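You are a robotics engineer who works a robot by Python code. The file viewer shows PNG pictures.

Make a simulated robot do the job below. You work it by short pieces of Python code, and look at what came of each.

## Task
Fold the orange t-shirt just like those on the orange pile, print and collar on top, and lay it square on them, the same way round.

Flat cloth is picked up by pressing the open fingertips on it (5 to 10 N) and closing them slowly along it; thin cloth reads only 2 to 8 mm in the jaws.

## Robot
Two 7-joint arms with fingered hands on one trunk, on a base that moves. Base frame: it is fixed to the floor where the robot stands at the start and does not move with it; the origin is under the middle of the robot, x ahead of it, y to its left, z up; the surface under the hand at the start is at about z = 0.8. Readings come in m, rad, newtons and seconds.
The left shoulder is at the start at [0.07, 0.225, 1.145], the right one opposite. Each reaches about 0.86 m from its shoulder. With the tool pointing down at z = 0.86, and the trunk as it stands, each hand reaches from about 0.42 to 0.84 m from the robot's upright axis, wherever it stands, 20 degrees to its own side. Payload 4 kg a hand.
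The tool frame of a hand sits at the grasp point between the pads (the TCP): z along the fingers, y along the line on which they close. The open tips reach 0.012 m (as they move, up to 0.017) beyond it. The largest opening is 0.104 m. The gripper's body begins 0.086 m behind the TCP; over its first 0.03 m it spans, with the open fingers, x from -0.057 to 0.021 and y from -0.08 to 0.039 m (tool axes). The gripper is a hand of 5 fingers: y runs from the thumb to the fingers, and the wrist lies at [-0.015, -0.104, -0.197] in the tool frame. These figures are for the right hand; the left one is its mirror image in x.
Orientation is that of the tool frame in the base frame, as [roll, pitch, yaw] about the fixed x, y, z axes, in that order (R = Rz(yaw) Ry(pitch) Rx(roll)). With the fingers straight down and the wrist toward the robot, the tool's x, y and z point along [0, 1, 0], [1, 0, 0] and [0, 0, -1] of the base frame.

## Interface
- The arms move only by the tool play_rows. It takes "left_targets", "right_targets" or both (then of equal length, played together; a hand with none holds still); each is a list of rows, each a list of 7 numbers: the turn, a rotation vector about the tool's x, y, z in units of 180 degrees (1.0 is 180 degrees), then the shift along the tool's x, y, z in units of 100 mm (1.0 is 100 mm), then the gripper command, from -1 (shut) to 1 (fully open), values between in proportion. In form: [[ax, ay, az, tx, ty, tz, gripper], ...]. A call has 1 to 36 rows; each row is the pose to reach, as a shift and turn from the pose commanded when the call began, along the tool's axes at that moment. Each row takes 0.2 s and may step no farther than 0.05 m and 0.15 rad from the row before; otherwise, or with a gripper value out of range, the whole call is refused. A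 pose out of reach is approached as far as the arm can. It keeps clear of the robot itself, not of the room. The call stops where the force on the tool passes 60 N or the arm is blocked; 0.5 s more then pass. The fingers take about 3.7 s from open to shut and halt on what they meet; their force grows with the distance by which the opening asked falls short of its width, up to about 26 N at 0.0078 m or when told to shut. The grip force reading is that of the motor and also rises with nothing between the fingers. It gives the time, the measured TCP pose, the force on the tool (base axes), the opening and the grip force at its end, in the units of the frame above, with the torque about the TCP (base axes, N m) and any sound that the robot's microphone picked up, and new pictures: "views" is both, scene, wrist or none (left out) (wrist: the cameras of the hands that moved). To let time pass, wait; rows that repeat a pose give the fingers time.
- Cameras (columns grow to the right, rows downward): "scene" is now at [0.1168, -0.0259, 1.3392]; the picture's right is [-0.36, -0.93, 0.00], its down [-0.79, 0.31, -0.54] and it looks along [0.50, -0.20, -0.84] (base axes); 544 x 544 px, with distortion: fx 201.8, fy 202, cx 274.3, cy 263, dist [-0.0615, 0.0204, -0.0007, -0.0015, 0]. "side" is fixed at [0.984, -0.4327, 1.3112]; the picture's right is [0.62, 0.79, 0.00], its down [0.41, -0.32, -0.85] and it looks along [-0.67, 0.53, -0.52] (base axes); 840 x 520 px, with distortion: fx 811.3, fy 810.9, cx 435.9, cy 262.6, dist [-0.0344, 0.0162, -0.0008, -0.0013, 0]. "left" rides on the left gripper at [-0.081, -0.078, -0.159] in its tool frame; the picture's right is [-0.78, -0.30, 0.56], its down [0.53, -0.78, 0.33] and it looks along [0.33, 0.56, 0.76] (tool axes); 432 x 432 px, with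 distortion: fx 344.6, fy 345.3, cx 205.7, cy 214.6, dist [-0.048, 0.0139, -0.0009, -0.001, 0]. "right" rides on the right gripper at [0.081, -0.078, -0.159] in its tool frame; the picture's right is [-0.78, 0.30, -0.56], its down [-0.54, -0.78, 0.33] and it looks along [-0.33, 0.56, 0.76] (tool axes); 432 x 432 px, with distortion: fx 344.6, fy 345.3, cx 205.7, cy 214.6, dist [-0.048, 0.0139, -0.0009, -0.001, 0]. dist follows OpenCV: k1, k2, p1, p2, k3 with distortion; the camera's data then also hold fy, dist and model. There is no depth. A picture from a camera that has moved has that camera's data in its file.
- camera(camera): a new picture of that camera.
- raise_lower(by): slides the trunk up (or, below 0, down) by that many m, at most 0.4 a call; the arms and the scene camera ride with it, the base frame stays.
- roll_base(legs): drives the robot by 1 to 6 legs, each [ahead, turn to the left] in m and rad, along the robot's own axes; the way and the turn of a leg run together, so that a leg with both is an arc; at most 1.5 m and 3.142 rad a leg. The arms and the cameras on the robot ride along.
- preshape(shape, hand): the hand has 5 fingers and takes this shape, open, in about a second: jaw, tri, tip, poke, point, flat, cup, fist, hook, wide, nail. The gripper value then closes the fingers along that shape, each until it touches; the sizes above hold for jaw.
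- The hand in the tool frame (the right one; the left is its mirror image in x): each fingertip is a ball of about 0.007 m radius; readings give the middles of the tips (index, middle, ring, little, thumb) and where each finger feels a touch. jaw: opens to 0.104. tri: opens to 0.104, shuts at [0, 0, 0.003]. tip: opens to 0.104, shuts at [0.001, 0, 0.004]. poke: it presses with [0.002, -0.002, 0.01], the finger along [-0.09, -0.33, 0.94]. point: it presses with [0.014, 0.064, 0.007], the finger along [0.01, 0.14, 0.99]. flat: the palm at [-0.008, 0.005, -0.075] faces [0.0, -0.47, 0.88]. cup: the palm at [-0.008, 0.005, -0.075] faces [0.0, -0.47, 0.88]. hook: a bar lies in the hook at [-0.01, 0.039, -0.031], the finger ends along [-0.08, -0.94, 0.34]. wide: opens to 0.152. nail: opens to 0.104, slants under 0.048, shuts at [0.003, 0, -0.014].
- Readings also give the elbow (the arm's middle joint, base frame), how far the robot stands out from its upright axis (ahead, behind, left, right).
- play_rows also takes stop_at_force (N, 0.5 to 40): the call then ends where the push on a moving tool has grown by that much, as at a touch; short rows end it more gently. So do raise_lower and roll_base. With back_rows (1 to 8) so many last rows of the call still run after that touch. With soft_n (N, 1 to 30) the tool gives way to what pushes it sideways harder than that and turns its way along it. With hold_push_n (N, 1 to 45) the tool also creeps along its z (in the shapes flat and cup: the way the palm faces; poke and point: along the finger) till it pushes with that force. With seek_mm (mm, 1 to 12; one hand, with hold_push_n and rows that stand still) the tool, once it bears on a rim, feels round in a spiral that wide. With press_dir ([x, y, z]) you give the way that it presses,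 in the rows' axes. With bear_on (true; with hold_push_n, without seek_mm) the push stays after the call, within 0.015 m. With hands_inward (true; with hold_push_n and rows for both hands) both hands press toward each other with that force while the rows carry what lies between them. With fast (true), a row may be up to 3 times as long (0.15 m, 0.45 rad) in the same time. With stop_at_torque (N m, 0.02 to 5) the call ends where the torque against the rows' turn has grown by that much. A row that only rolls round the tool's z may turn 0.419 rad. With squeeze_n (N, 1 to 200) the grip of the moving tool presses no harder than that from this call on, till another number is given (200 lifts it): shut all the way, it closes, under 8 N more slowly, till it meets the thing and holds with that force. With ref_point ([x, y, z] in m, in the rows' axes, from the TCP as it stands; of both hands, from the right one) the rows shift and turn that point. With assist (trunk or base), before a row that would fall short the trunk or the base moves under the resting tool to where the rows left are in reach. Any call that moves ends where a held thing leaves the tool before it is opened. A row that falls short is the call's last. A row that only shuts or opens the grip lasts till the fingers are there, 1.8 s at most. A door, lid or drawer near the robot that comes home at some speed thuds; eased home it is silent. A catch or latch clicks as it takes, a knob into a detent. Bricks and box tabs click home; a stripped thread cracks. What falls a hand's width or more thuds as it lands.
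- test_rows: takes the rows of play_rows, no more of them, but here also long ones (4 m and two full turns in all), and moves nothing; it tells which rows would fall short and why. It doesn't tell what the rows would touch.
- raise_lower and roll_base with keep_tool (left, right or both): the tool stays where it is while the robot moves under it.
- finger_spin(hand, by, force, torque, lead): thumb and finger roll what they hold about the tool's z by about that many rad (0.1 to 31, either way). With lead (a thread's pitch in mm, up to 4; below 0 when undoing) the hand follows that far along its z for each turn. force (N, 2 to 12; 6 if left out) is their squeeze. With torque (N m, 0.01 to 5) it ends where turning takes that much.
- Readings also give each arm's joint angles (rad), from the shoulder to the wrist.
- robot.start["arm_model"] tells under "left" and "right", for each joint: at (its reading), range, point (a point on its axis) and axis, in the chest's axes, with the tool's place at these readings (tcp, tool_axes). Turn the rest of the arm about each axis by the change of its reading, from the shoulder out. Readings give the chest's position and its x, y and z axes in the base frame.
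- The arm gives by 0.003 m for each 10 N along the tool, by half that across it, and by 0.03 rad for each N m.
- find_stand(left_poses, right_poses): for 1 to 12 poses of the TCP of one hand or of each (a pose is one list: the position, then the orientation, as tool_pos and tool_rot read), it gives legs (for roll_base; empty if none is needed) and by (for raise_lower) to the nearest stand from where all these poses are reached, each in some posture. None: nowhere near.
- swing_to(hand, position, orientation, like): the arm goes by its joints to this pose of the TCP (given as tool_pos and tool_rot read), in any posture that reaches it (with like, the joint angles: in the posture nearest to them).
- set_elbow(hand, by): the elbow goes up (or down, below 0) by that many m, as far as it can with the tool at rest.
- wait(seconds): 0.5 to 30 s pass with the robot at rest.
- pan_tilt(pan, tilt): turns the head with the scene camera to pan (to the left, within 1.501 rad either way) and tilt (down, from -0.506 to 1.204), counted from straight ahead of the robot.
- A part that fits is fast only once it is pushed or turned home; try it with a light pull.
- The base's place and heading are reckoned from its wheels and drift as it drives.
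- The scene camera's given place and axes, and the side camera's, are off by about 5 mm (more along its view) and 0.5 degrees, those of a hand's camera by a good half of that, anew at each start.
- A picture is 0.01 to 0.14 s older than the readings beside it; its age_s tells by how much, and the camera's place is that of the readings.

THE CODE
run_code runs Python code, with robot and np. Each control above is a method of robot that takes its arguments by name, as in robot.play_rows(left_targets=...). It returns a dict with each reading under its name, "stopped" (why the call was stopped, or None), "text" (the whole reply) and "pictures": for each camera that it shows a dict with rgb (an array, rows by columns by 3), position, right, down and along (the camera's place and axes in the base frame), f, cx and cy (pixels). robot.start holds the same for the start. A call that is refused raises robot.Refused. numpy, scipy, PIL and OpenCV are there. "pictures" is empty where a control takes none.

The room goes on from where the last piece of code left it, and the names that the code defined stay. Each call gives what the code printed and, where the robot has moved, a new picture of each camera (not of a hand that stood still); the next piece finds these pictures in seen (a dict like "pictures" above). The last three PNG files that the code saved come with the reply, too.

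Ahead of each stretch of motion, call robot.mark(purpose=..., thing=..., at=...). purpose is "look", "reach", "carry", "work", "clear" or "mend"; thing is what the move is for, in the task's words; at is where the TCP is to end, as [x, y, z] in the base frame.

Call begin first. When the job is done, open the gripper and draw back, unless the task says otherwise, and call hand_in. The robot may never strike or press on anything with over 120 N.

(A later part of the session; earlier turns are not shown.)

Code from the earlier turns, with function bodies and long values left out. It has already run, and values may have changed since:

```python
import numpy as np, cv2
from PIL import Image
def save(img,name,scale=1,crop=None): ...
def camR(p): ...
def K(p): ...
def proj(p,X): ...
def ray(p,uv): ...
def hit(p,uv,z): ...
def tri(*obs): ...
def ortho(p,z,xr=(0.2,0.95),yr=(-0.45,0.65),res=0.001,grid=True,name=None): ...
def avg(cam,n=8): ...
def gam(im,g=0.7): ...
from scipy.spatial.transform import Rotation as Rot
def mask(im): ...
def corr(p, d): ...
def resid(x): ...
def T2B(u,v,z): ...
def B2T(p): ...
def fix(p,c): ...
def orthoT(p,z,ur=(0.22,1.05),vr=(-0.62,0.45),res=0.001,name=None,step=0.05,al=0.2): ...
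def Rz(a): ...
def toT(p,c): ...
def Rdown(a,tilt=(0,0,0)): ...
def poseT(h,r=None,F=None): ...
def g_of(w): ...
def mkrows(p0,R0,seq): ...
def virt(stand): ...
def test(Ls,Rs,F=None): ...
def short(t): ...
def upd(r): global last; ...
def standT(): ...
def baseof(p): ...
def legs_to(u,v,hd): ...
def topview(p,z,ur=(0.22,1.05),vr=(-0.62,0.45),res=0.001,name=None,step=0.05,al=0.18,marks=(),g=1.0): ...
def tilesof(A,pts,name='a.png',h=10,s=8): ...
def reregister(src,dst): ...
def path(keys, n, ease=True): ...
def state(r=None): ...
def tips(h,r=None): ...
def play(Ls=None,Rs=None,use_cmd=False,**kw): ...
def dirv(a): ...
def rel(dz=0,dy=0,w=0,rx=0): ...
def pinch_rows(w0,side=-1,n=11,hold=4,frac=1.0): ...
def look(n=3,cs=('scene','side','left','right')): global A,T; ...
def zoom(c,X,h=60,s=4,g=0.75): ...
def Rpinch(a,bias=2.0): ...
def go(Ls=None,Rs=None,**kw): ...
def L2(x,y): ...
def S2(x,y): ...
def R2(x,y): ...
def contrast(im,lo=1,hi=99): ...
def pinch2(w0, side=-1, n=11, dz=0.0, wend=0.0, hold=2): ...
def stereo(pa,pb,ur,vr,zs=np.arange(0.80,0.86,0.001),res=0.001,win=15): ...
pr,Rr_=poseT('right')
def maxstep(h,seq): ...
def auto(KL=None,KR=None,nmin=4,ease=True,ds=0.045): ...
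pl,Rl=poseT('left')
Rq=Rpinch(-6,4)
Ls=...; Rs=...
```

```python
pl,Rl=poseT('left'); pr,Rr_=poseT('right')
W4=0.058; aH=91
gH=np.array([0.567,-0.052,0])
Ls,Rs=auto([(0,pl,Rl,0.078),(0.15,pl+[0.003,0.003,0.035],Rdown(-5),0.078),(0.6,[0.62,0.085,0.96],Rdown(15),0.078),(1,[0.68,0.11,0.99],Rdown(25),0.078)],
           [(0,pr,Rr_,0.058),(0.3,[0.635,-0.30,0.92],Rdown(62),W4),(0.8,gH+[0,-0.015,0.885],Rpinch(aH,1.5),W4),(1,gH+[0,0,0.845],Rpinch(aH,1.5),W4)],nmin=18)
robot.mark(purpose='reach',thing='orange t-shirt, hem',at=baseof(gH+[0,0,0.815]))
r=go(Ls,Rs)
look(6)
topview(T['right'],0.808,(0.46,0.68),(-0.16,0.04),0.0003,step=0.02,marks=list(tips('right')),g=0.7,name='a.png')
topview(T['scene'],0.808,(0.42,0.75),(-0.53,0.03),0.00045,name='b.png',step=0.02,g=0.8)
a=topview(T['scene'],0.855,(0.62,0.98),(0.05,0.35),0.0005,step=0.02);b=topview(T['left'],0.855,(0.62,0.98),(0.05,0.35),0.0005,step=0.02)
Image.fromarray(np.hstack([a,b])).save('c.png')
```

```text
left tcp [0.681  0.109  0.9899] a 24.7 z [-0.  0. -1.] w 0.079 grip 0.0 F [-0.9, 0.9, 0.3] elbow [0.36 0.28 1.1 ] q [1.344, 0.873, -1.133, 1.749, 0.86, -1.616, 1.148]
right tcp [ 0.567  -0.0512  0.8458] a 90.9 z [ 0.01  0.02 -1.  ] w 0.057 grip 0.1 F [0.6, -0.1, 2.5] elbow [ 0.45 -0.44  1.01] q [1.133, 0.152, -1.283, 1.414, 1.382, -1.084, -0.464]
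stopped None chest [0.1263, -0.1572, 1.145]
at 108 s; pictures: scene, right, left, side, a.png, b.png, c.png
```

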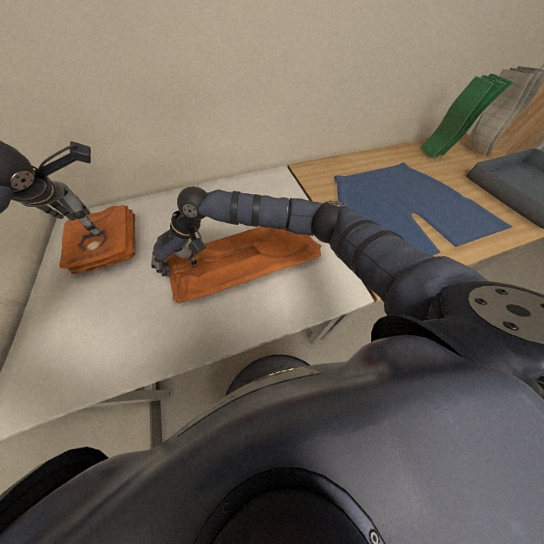

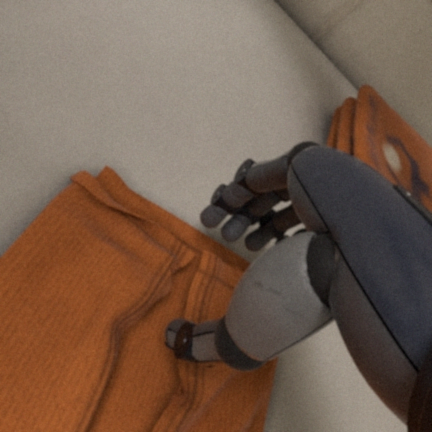

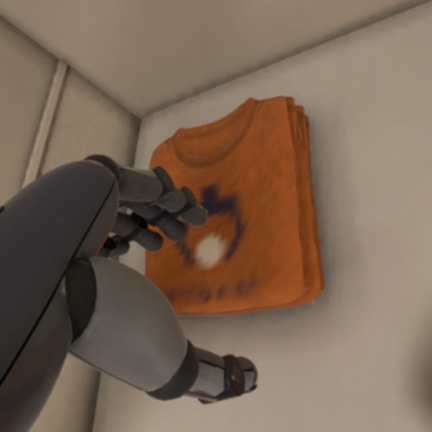

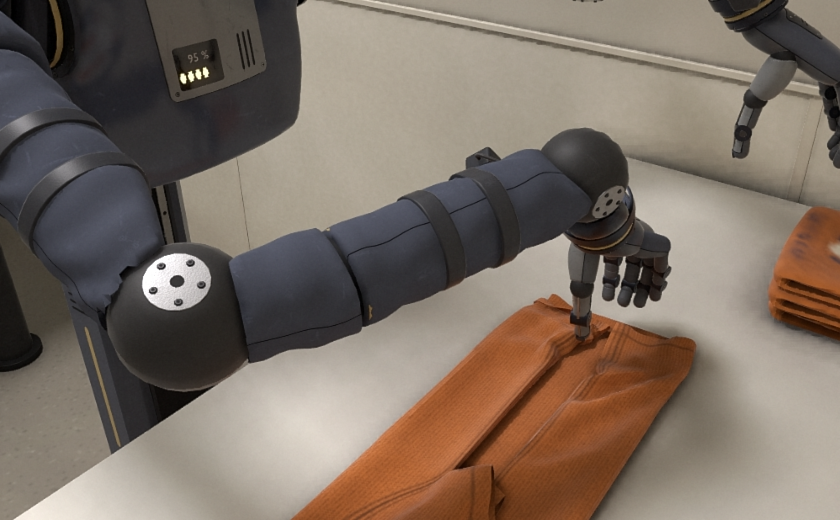

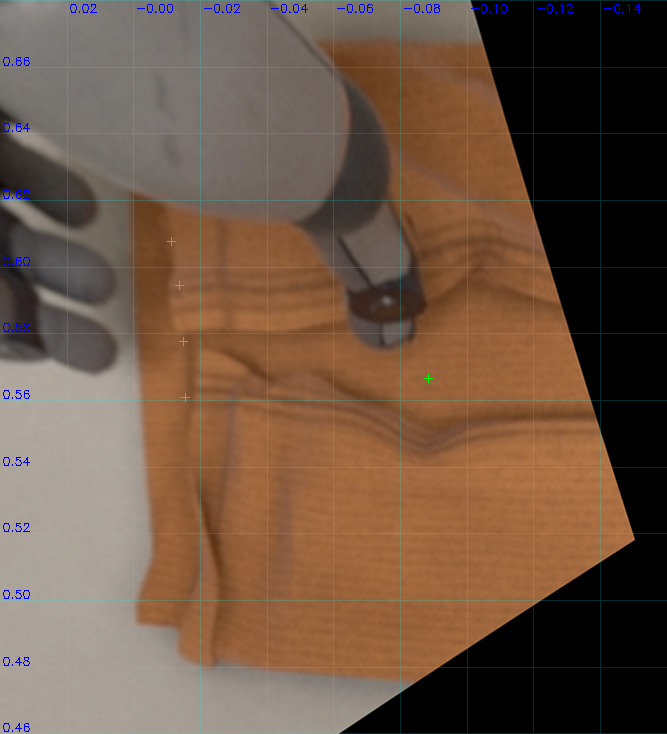

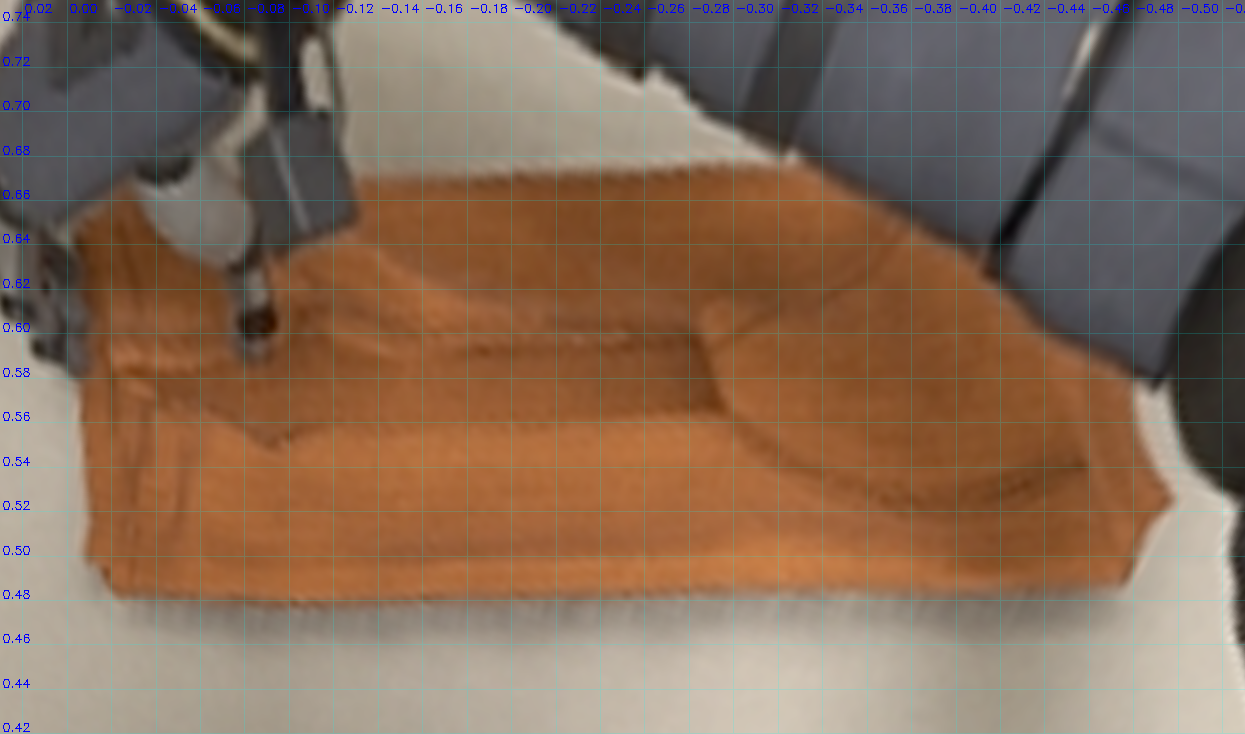

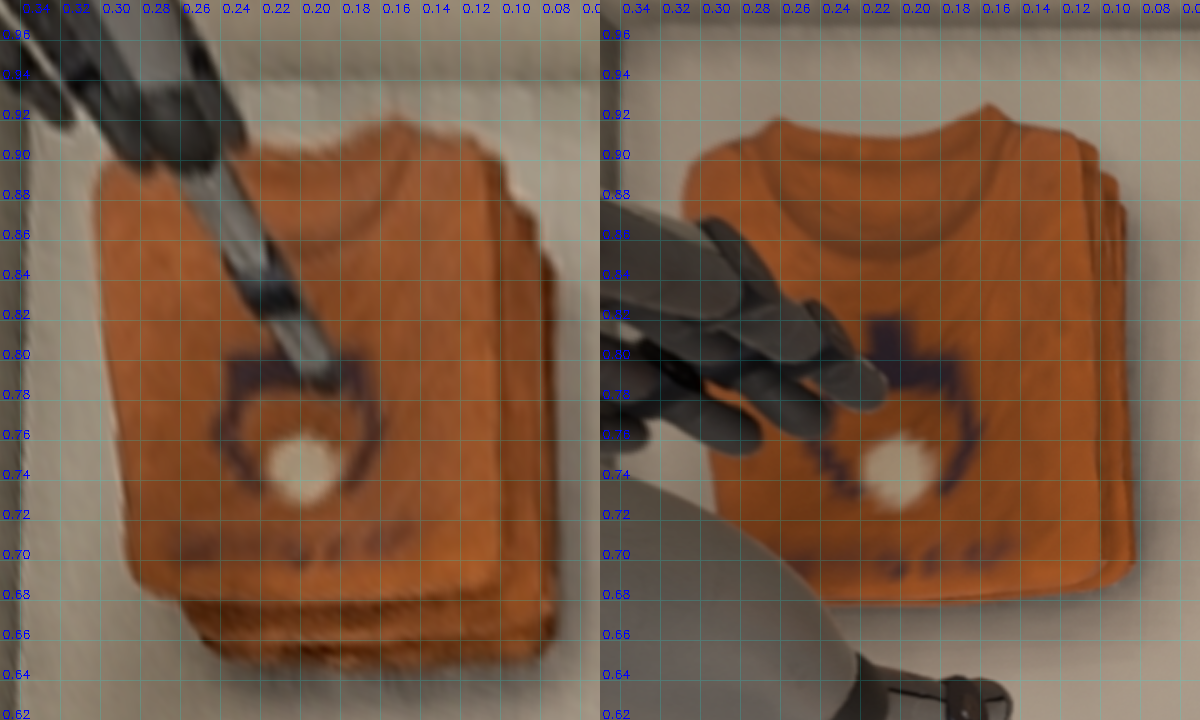

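```python
pr,Rr_=poseT('right'); gH=np.array([0.567,-0.048,0])
r=go(None,path([(0,pr,Rr_,W4),(1,gH+[0,0,0.820],Rpinch(aH,2),W4)],4))
robot.mark(purpose='work',thing='orange t-shirt, pinch the hem',at=baseof(gH+[0,-0.032,0.813]))
rows=[rel(0.003,0,W4)]*6+[[*q[:5],q[5]+0.03,q[6]] for q in pinch2(W4,side=-1,n=13)]
r=upd(robot.play_rows(right_targets=rows,hold_push_n=7,squeeze_n=13)); state(); print(r['right_fingertips'])
look(4)
save(gam(A['right']['rgb'],0.7),'a.png',3.4,(0,130,330,432))
save(gam(A['side']['rgb'],0.7),'b.png',4,(440,240,740,440))
```

```text
left tcp [0.6809 0.1094 0.9899] a 24.8 z [-0.  0. -1.] w 0.079 grip 0.1 F [-1.1, 1.0, 0.2] elbow [0.36 0.28 1.1 ] q [1.344, 0.873, -1.133, 1.751, 0.86, -1.616, 1.148]
right tcp [ 0.5668 -0.0481  0.8195] a 91.0 z [-0.    0.03 -1.  ] w 0.057 grip 0.0 F [0.6, 0.4, 1.3] elbow [ 0.44 -0.43  1.  ] q [1.087, 0.141, -1.293, 1.372, 1.372, -1.045, -0.51]
stopped None chest [0.1263, -0.1572, 1.145]
left tcp [0.6799 0.1098 0.9902] a 24.8 z [-0.  0. -1.] w 0.079 grip 0.0 F [-0.3, 1.3, -0.4] elbow [0.36 0.28 1.1 ] q [1.344, 0.874, -1.133, 1.751, 0.86, -1.616, 1.148]
right tcp [ 0.5663 -0.0779  0.8121] a 91.0 z [-0.    0.05 -1.  ] w 0.0148 grip 12.8 F [-1.2, 2.1, 7.2] elbow [ 0.43 -0.46  0.99] q [1.052, 0.227, -1.272, 1.433, 1.393, -1.038, -0.552]
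stopped None chest [0.1254, -0.1574, 1.145]
[[0.0061, 0.0128, 0.0034], [-0.0106, 0.015, 0.0017], [-0.0281, 0.0111, 0.0003], [-0.0429, 0.0137, -0.0121], [0.0007, -0.0043, -0.0005]]
at 114 s; pictures: scene, right, side, a.png, b.png
```

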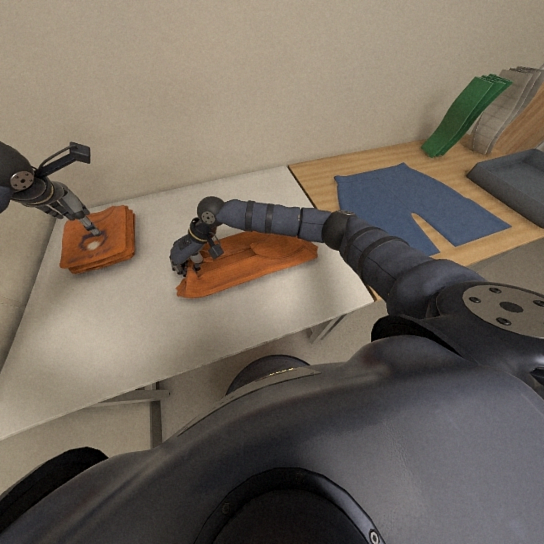

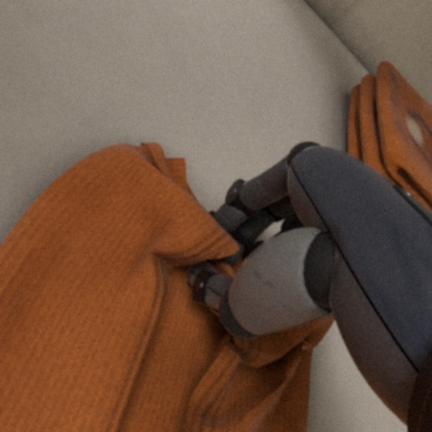

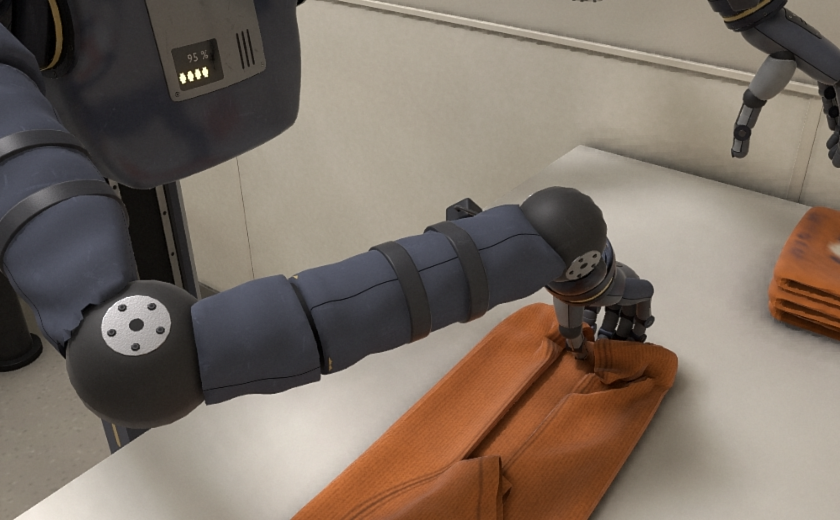

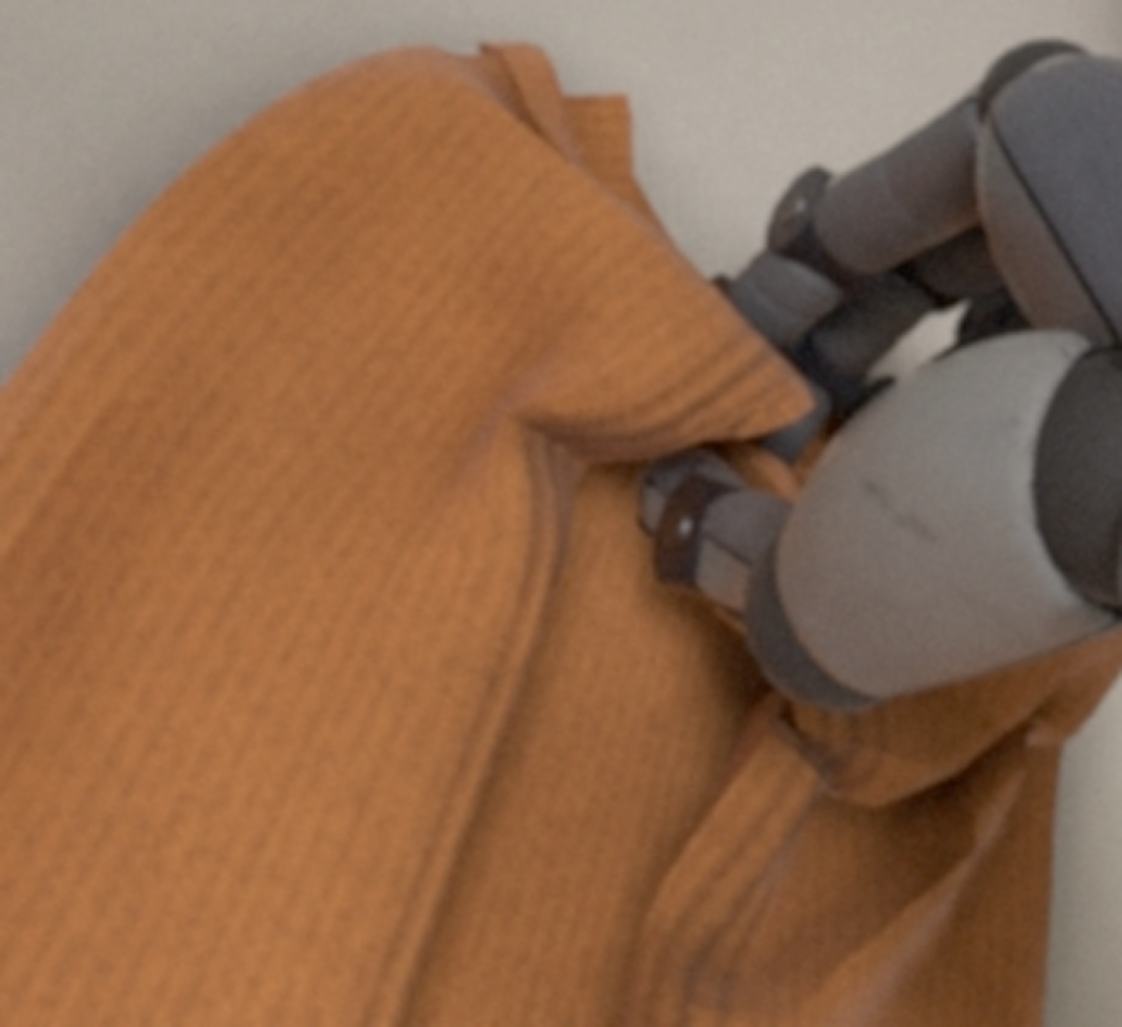

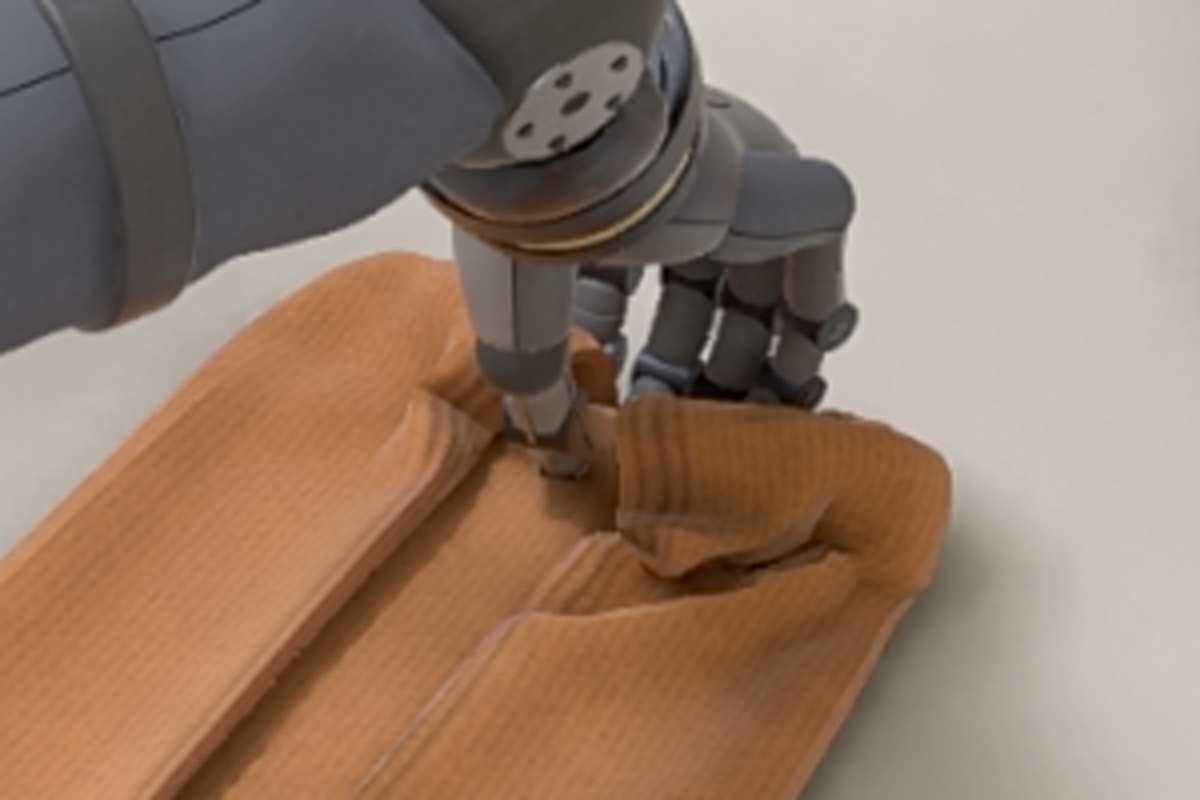

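```python
topview(T['scene'],0.808,(0.42,0.75),(-0.53,0.03),0.00045,name='a.png',step=0.02,g=0.8)
pr,Rr_=poseT('right')
Rs=path([(0,pr,Rr_,0),(0.25,[0.567,-0.088,0.862],Rdown(91,(8,0,0)),0),(0.6,[0.569,-0.145,0.925],Rdown(91,(20,0,0)),0),(1,[0.572,-0.235,0.962],Rdown(91,(34,0,0)),0)],16)
robot.mark(purpose='work',thing='orange t-shirt, fold the hem up to the shoulders',at=baseof([0.578,-0.40,0.865]))
r=go(None,Rs)
look(4)
save(gam(A['scene']['rgb'],0.7),'b.png',6,(170,170,350,320))
```

```text
left tcp [0.6805 0.1096 0.9898] a 24.8 z [-0.  0. -1.] w 0.079 grip 0.0 F [-0.4, 0.5, -0.7] elbow [0.36 0.28 1.1 ] q [1.342, 0.874, -1.133, 1.751, 0.86, -1.614, 1.148]
right tcp [ 0.5738 -0.2358  0.9588] a 91.2 z [-0.    0.55 -0.83] w 0.011 grip 12.9 F [2.3, 0.5, 1.6] elbow [ 0.35 -0.61  0.98] q [0.831, 0.698, -0.754, 1.705, 2.009, -1.087, -0.991]
stopped None chest [0.1263, -0.1573, 1.1457]
at 118 s; pictures: scene, right, side, a.png, b.png
```

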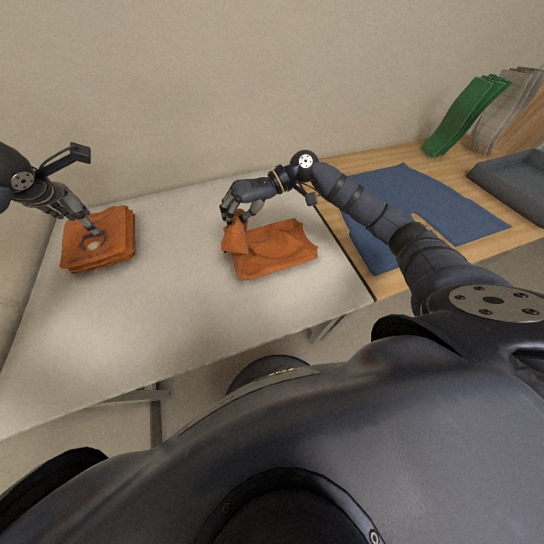

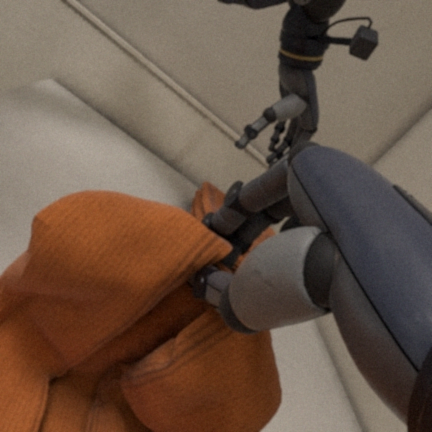

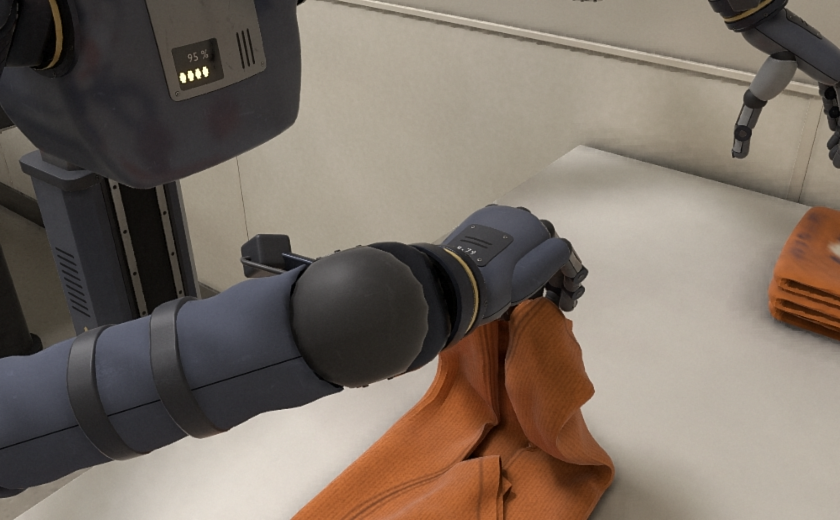

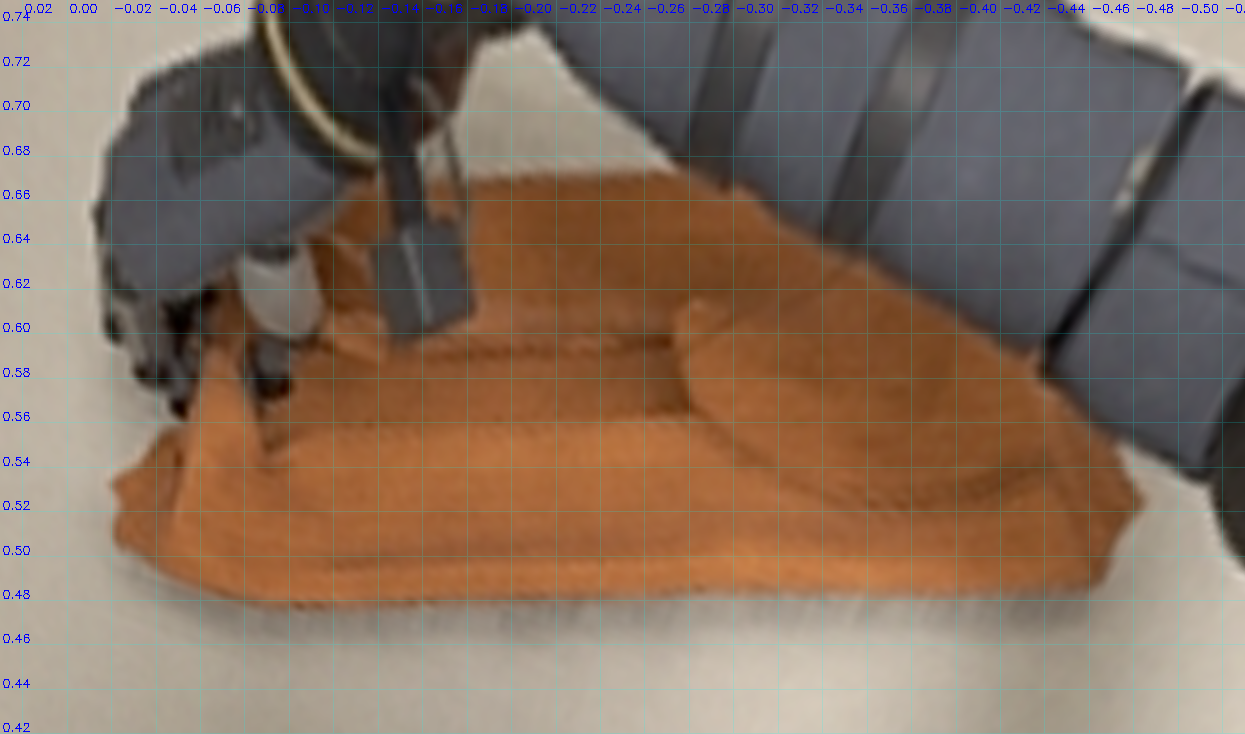

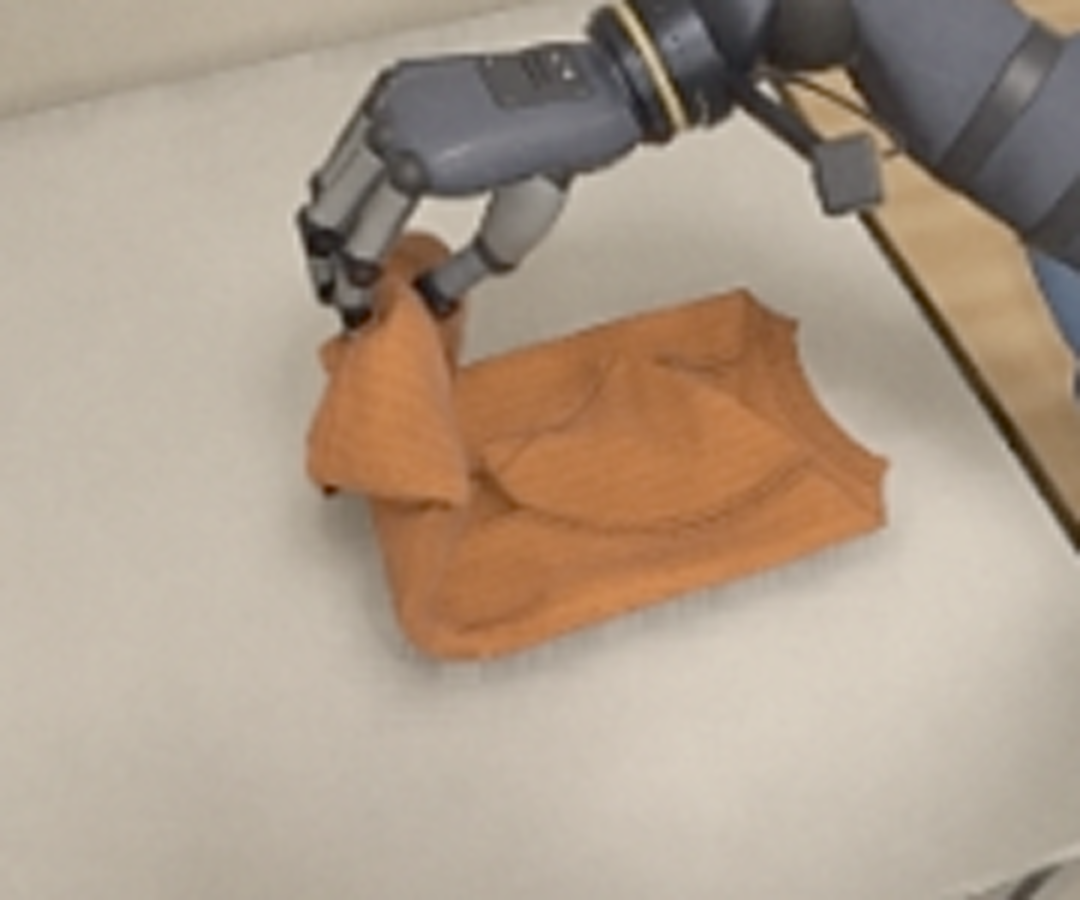

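```python
pr,Rr_=poseT('right')
Rs=path([(0,pr,Rr_,0),(0.5,[0.575,-0.322,0.935],Rdown(91,(46,0,0)),0),(1,[0.577,-0.378,0.875],Rdown(91,(55,0,0)),0)],13)
r=go(None,Rs)
look(5)
topview(T['scene'],0.815,(0.42,0.75),(-0.53,-0.13),0.00035,name='a.png',step=0.02,g=0.8)
save(gam(A['scene']['rgb'],0.7),'b.png',8,(215,190,335,300))
```

```text
left tcp [0.6806 0.1094 0.9898] a 24.8 z [-0.  0. -1.] w 0.079 grip 0.0 F [0.0, 1.2, -0.8] elbow [0.36 0.28 1.1 ] q [1.344, 0.874, -1.133, 1.751, 0.86, -1.616, 1.148]
right tcp [ 0.5768 -0.3783  0.8749] a 91.7 z [ 0.    0.82 -0.58] w 0.0091 grip 13.1 F [3.0, 0.6, 3.8] elbow [ 0.28 -0.62  0.93] q [0.499, 0.735, -0.473, 1.258, 2.443, -1.454, -1.642]
stopped None chest [0.1263, -0.1573, 1.1451]
at 121 s; pictures: scene, right, side, a.png, b.png
```

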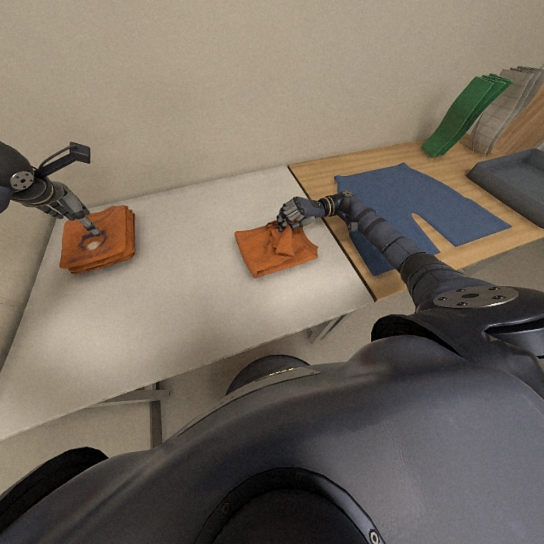

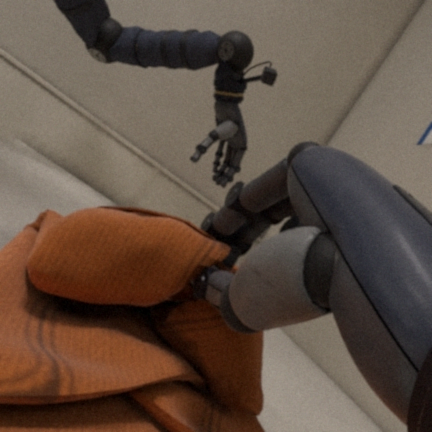

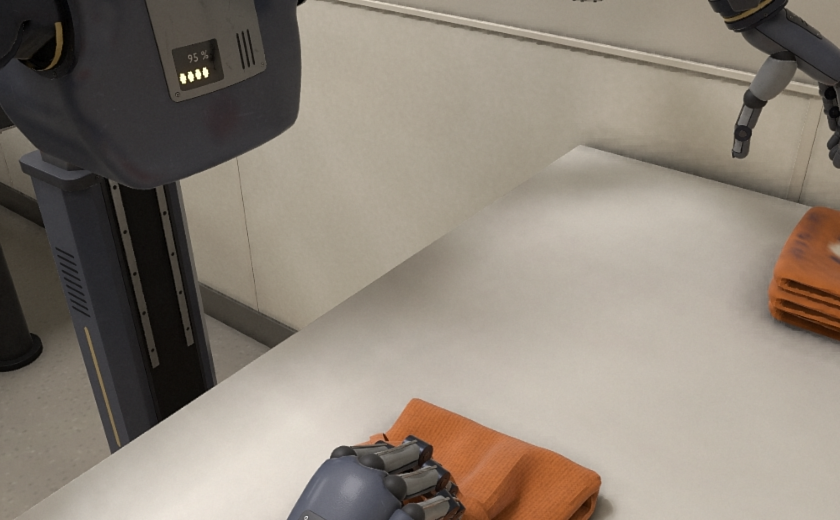

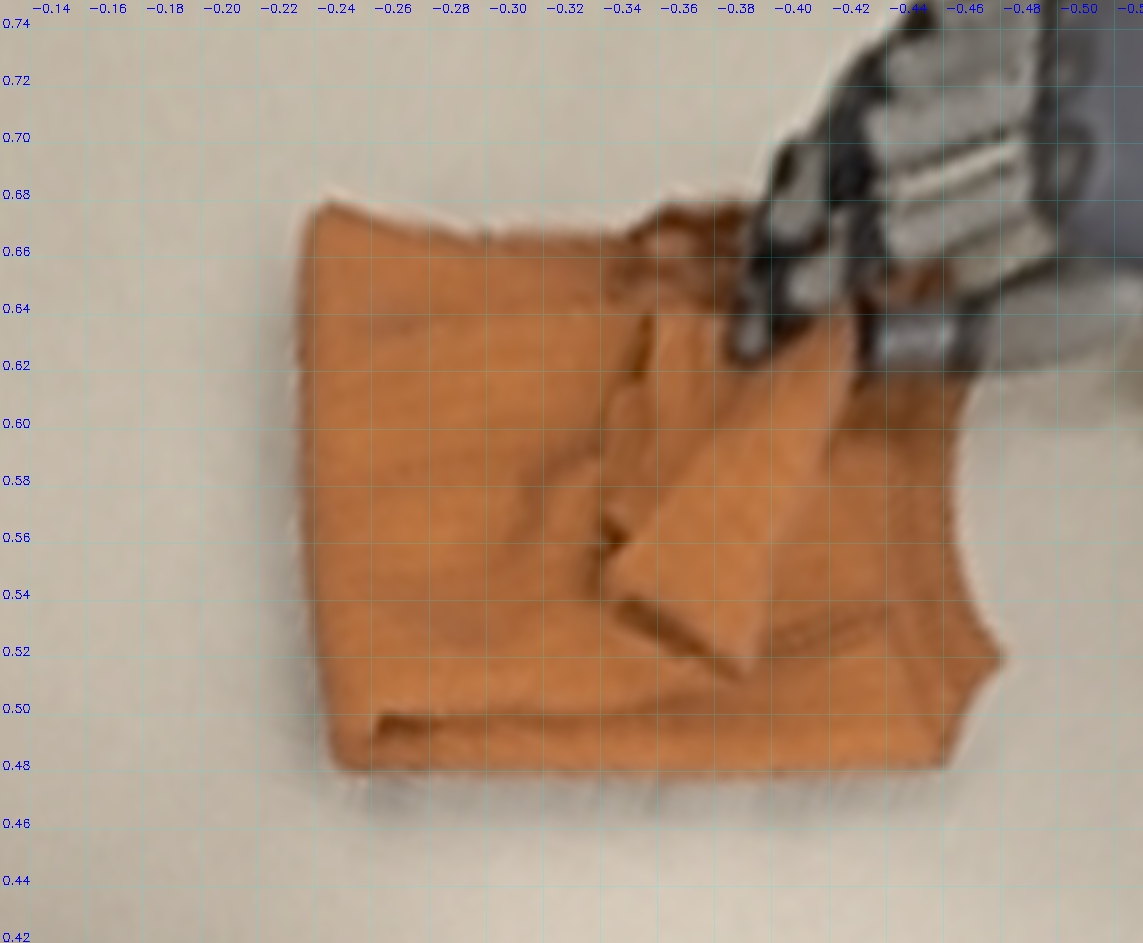

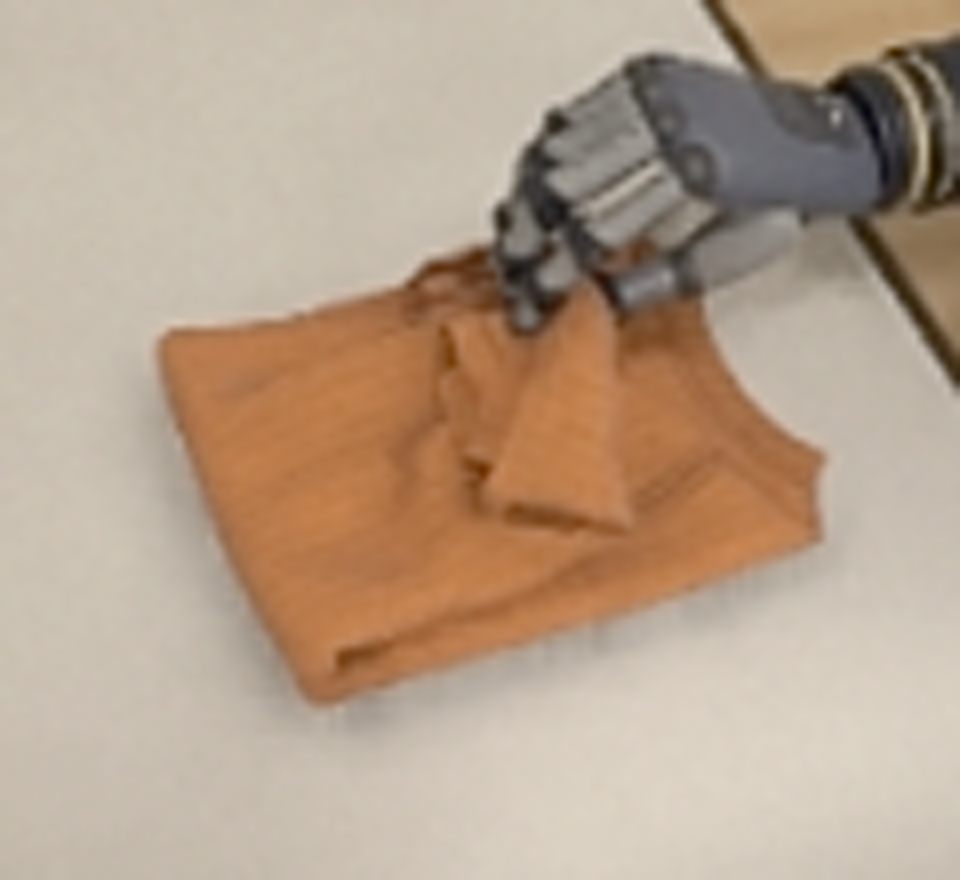

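```python
pr,Rr_=poseT('right')
Rs=path([(0,pr,Rr_,0.008),(0.15,[0.577,-0.384,0.868],Rdown(91,(48,0,0)),0.010),(0.55,[0.577,-0.412,0.864],Rdown(91,(24,0,0)),0.04),(1,[0.577,-0.455,0.858],Rdown(91,(4,0,0)),0.06)],17,ease=False)
robot.mark(purpose='work',thing='orange t-shirt, lay the hem down',at=baseof(Rs[-1][0]))
r=go(None,Rs); print(tips('right').round(3))
look(5)
topview(T['scene'],0.83,(0.42,0.75),(-0.53,-0.13),0.00035,name='a.png',step=0.02,g=0.8)
save(gam(A['scene']['rgb'],0.7),'b.png',8,(215,190,335,300))
save(gam(A['right']['rgb'],0.7),'c.png',2.5)
```

```text
left tcp [0.6805 0.1096 0.9898] a 24.8 z [-0.  0. -1.] w 0.079 grip 0.1 F [0.0, 1.1, -0.9] elbow [0.36 0.28 1.1 ] q [1.344, 0.874, -1.133, 1.751, 0.86, -1.616, 1.148]
right tcp [ 0.5772 -0.4553  0.8585] a 91.1 z [ 0.    0.07 -1.  ] w 0.0593 grip 0.1 F [1.8, 0.9, -0.1] elbow [ 0.3  -0.67  1.02] q [0.798, 0.969, -0.749, 1.548, 1.826, -1.426, -1.211]
stopped None chest [0.1263, -0.1573, 1.1454]
[[ 0.57  -0.418  0.857]
 [ 0.587 -0.418  0.857]
 [ 0.604 -0.418  0.861]
 [ 0.619 -0.416  0.874]
 [ 0.578 -0.493  0.853]]
at 125 s; pictures: scene, right, side, a.png, b.png, c.png
```

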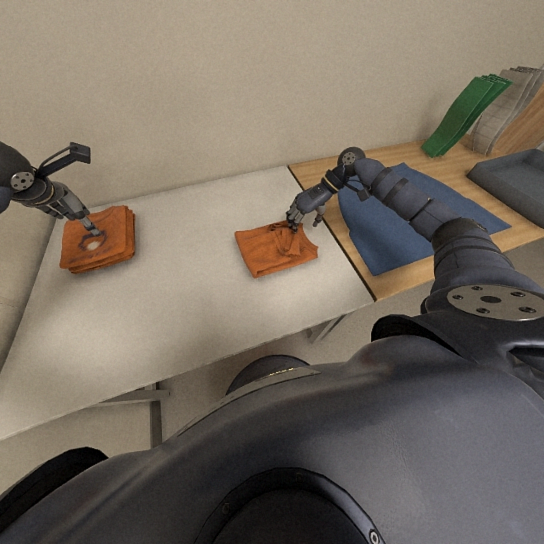

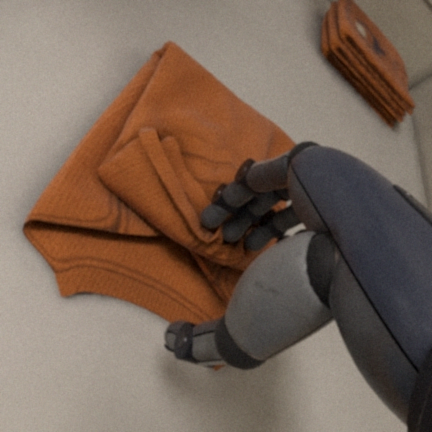

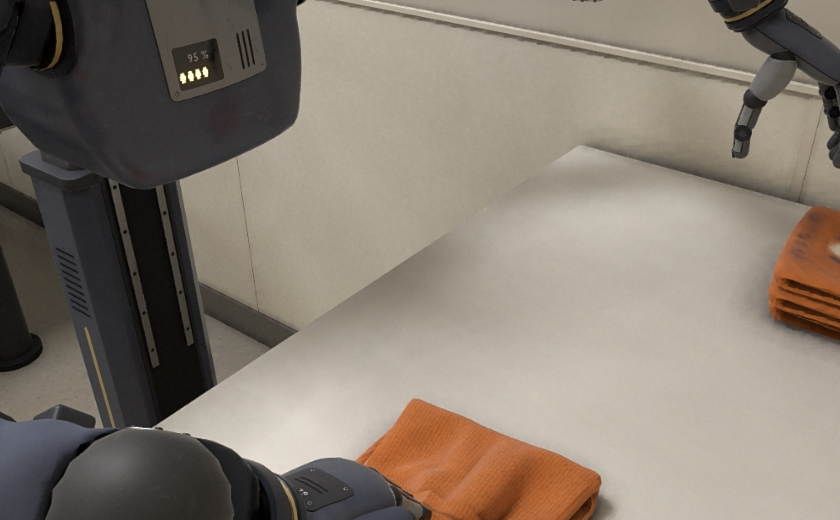

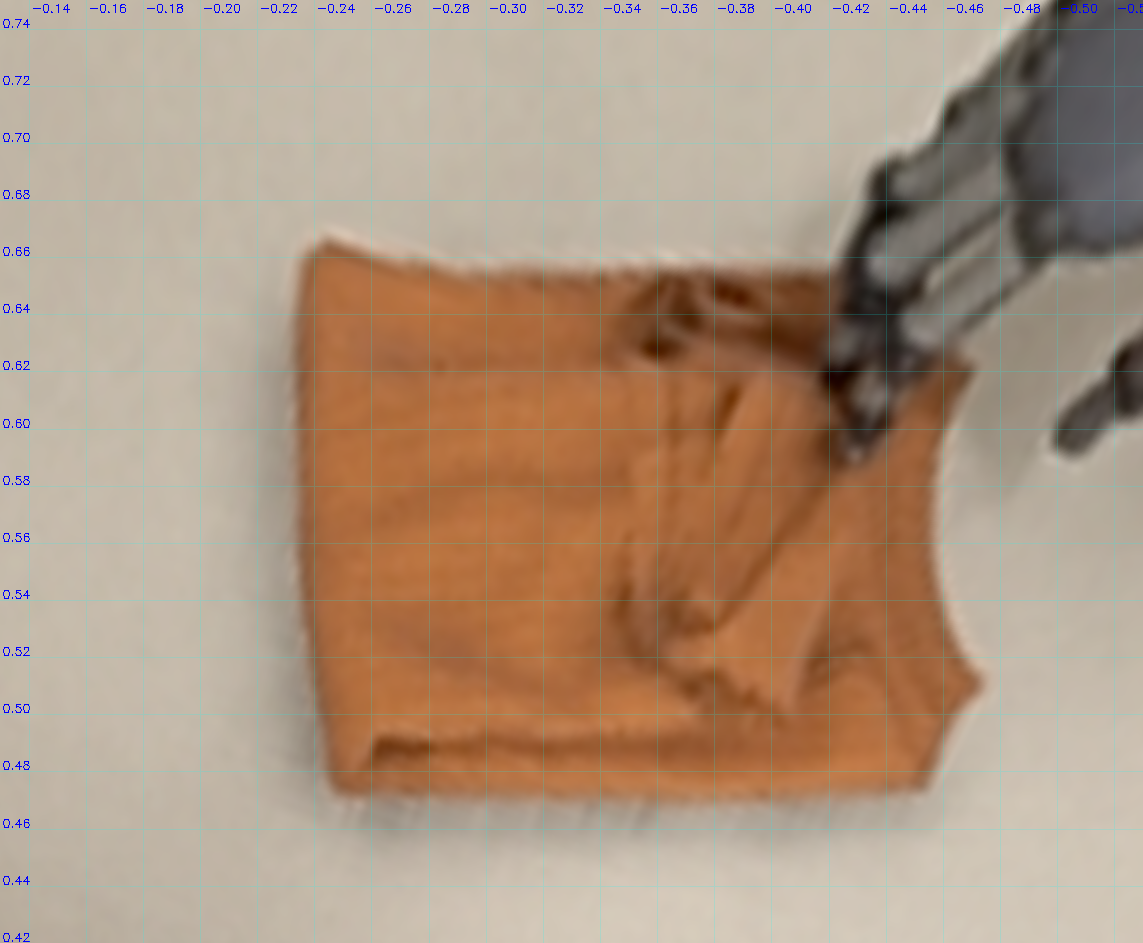

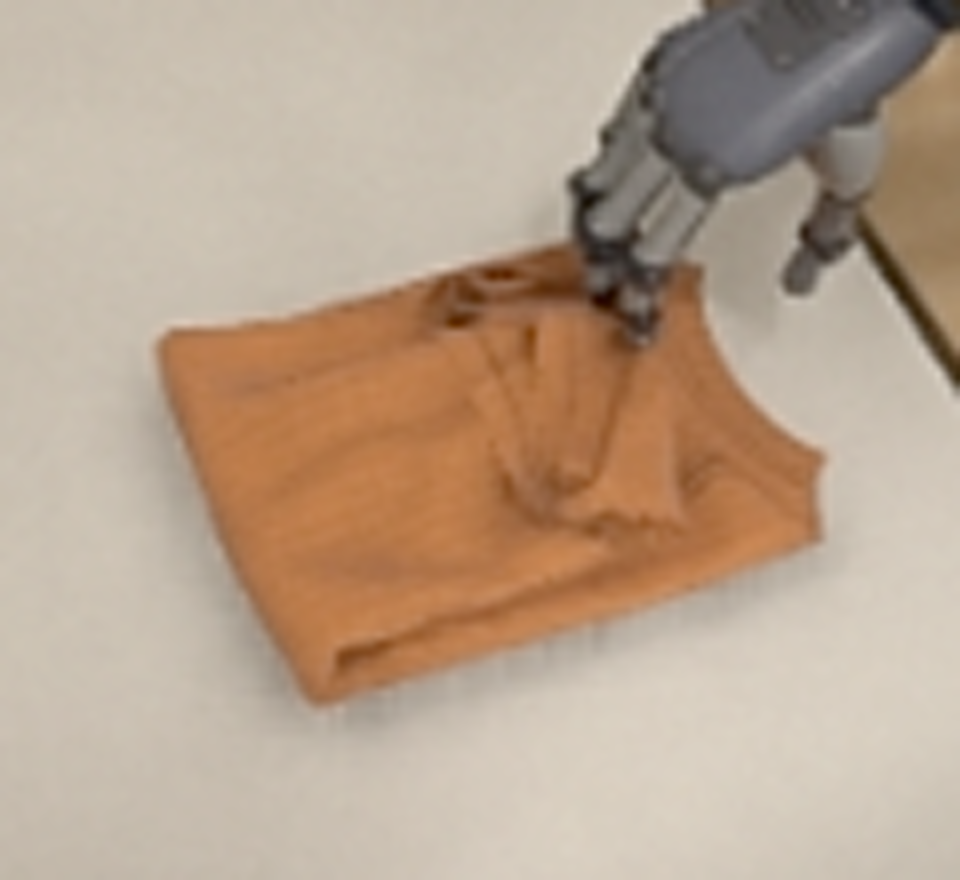

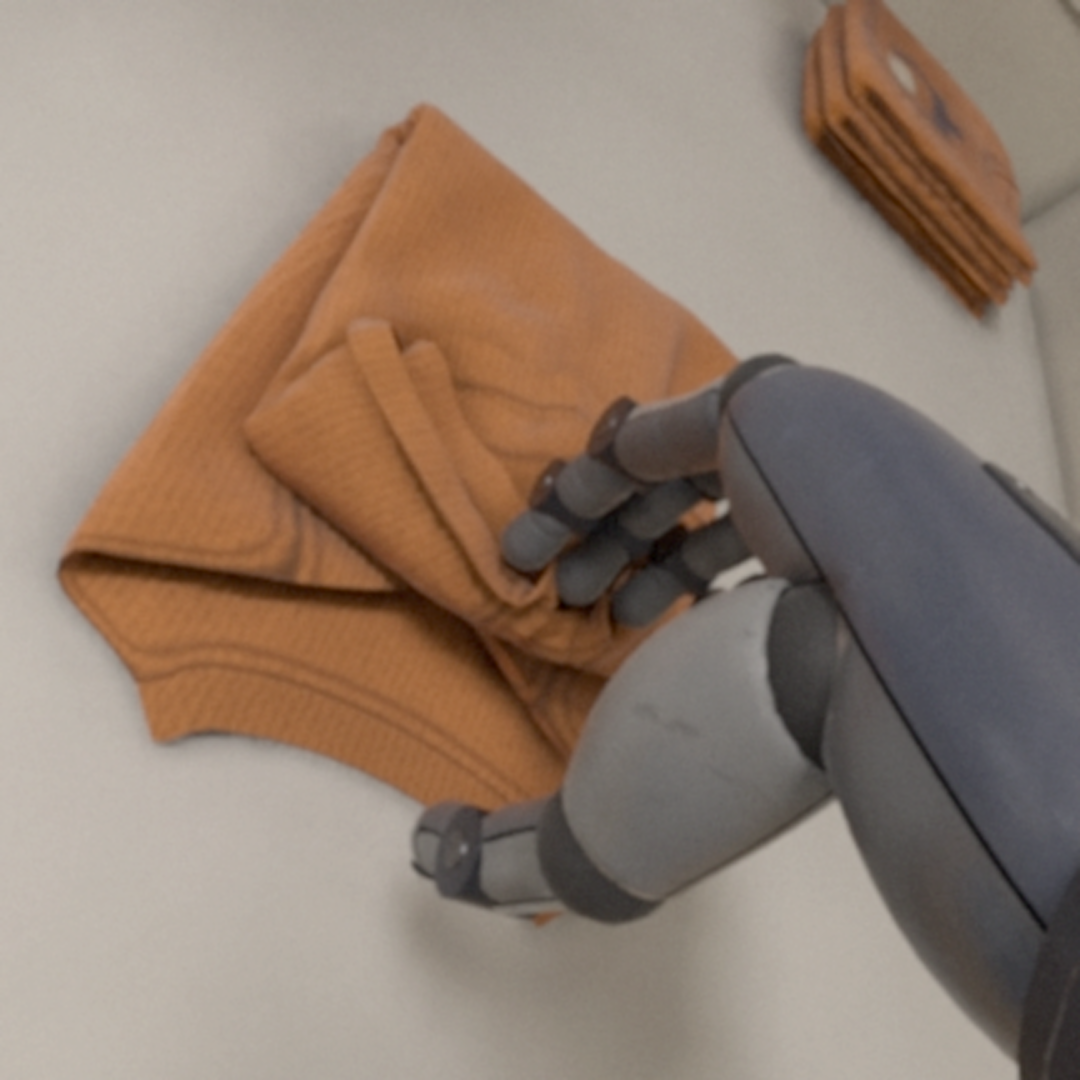

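```python
look(10)
save(gam(A['right']['rgb'],0.7),'a.png',5,(70,90,290,300))
save(gam(A['scene']['rgb'],0.7),'b.png',14,(250,210,325,275))
ims=[]
for z in (0.835,0.85):
    ims.append(np.hstack([topview(T[c],z,(0.47,0.68),(-0.48,-0.28),0.0004,step=0.02,g=0.7)[:524,:499] for c in ('right','scene','side')]))
Image.fromarray(np.vstack(ims)).save('c.png')
```

```text
at 125 s; pictures: a.png, b.png, c.png
```

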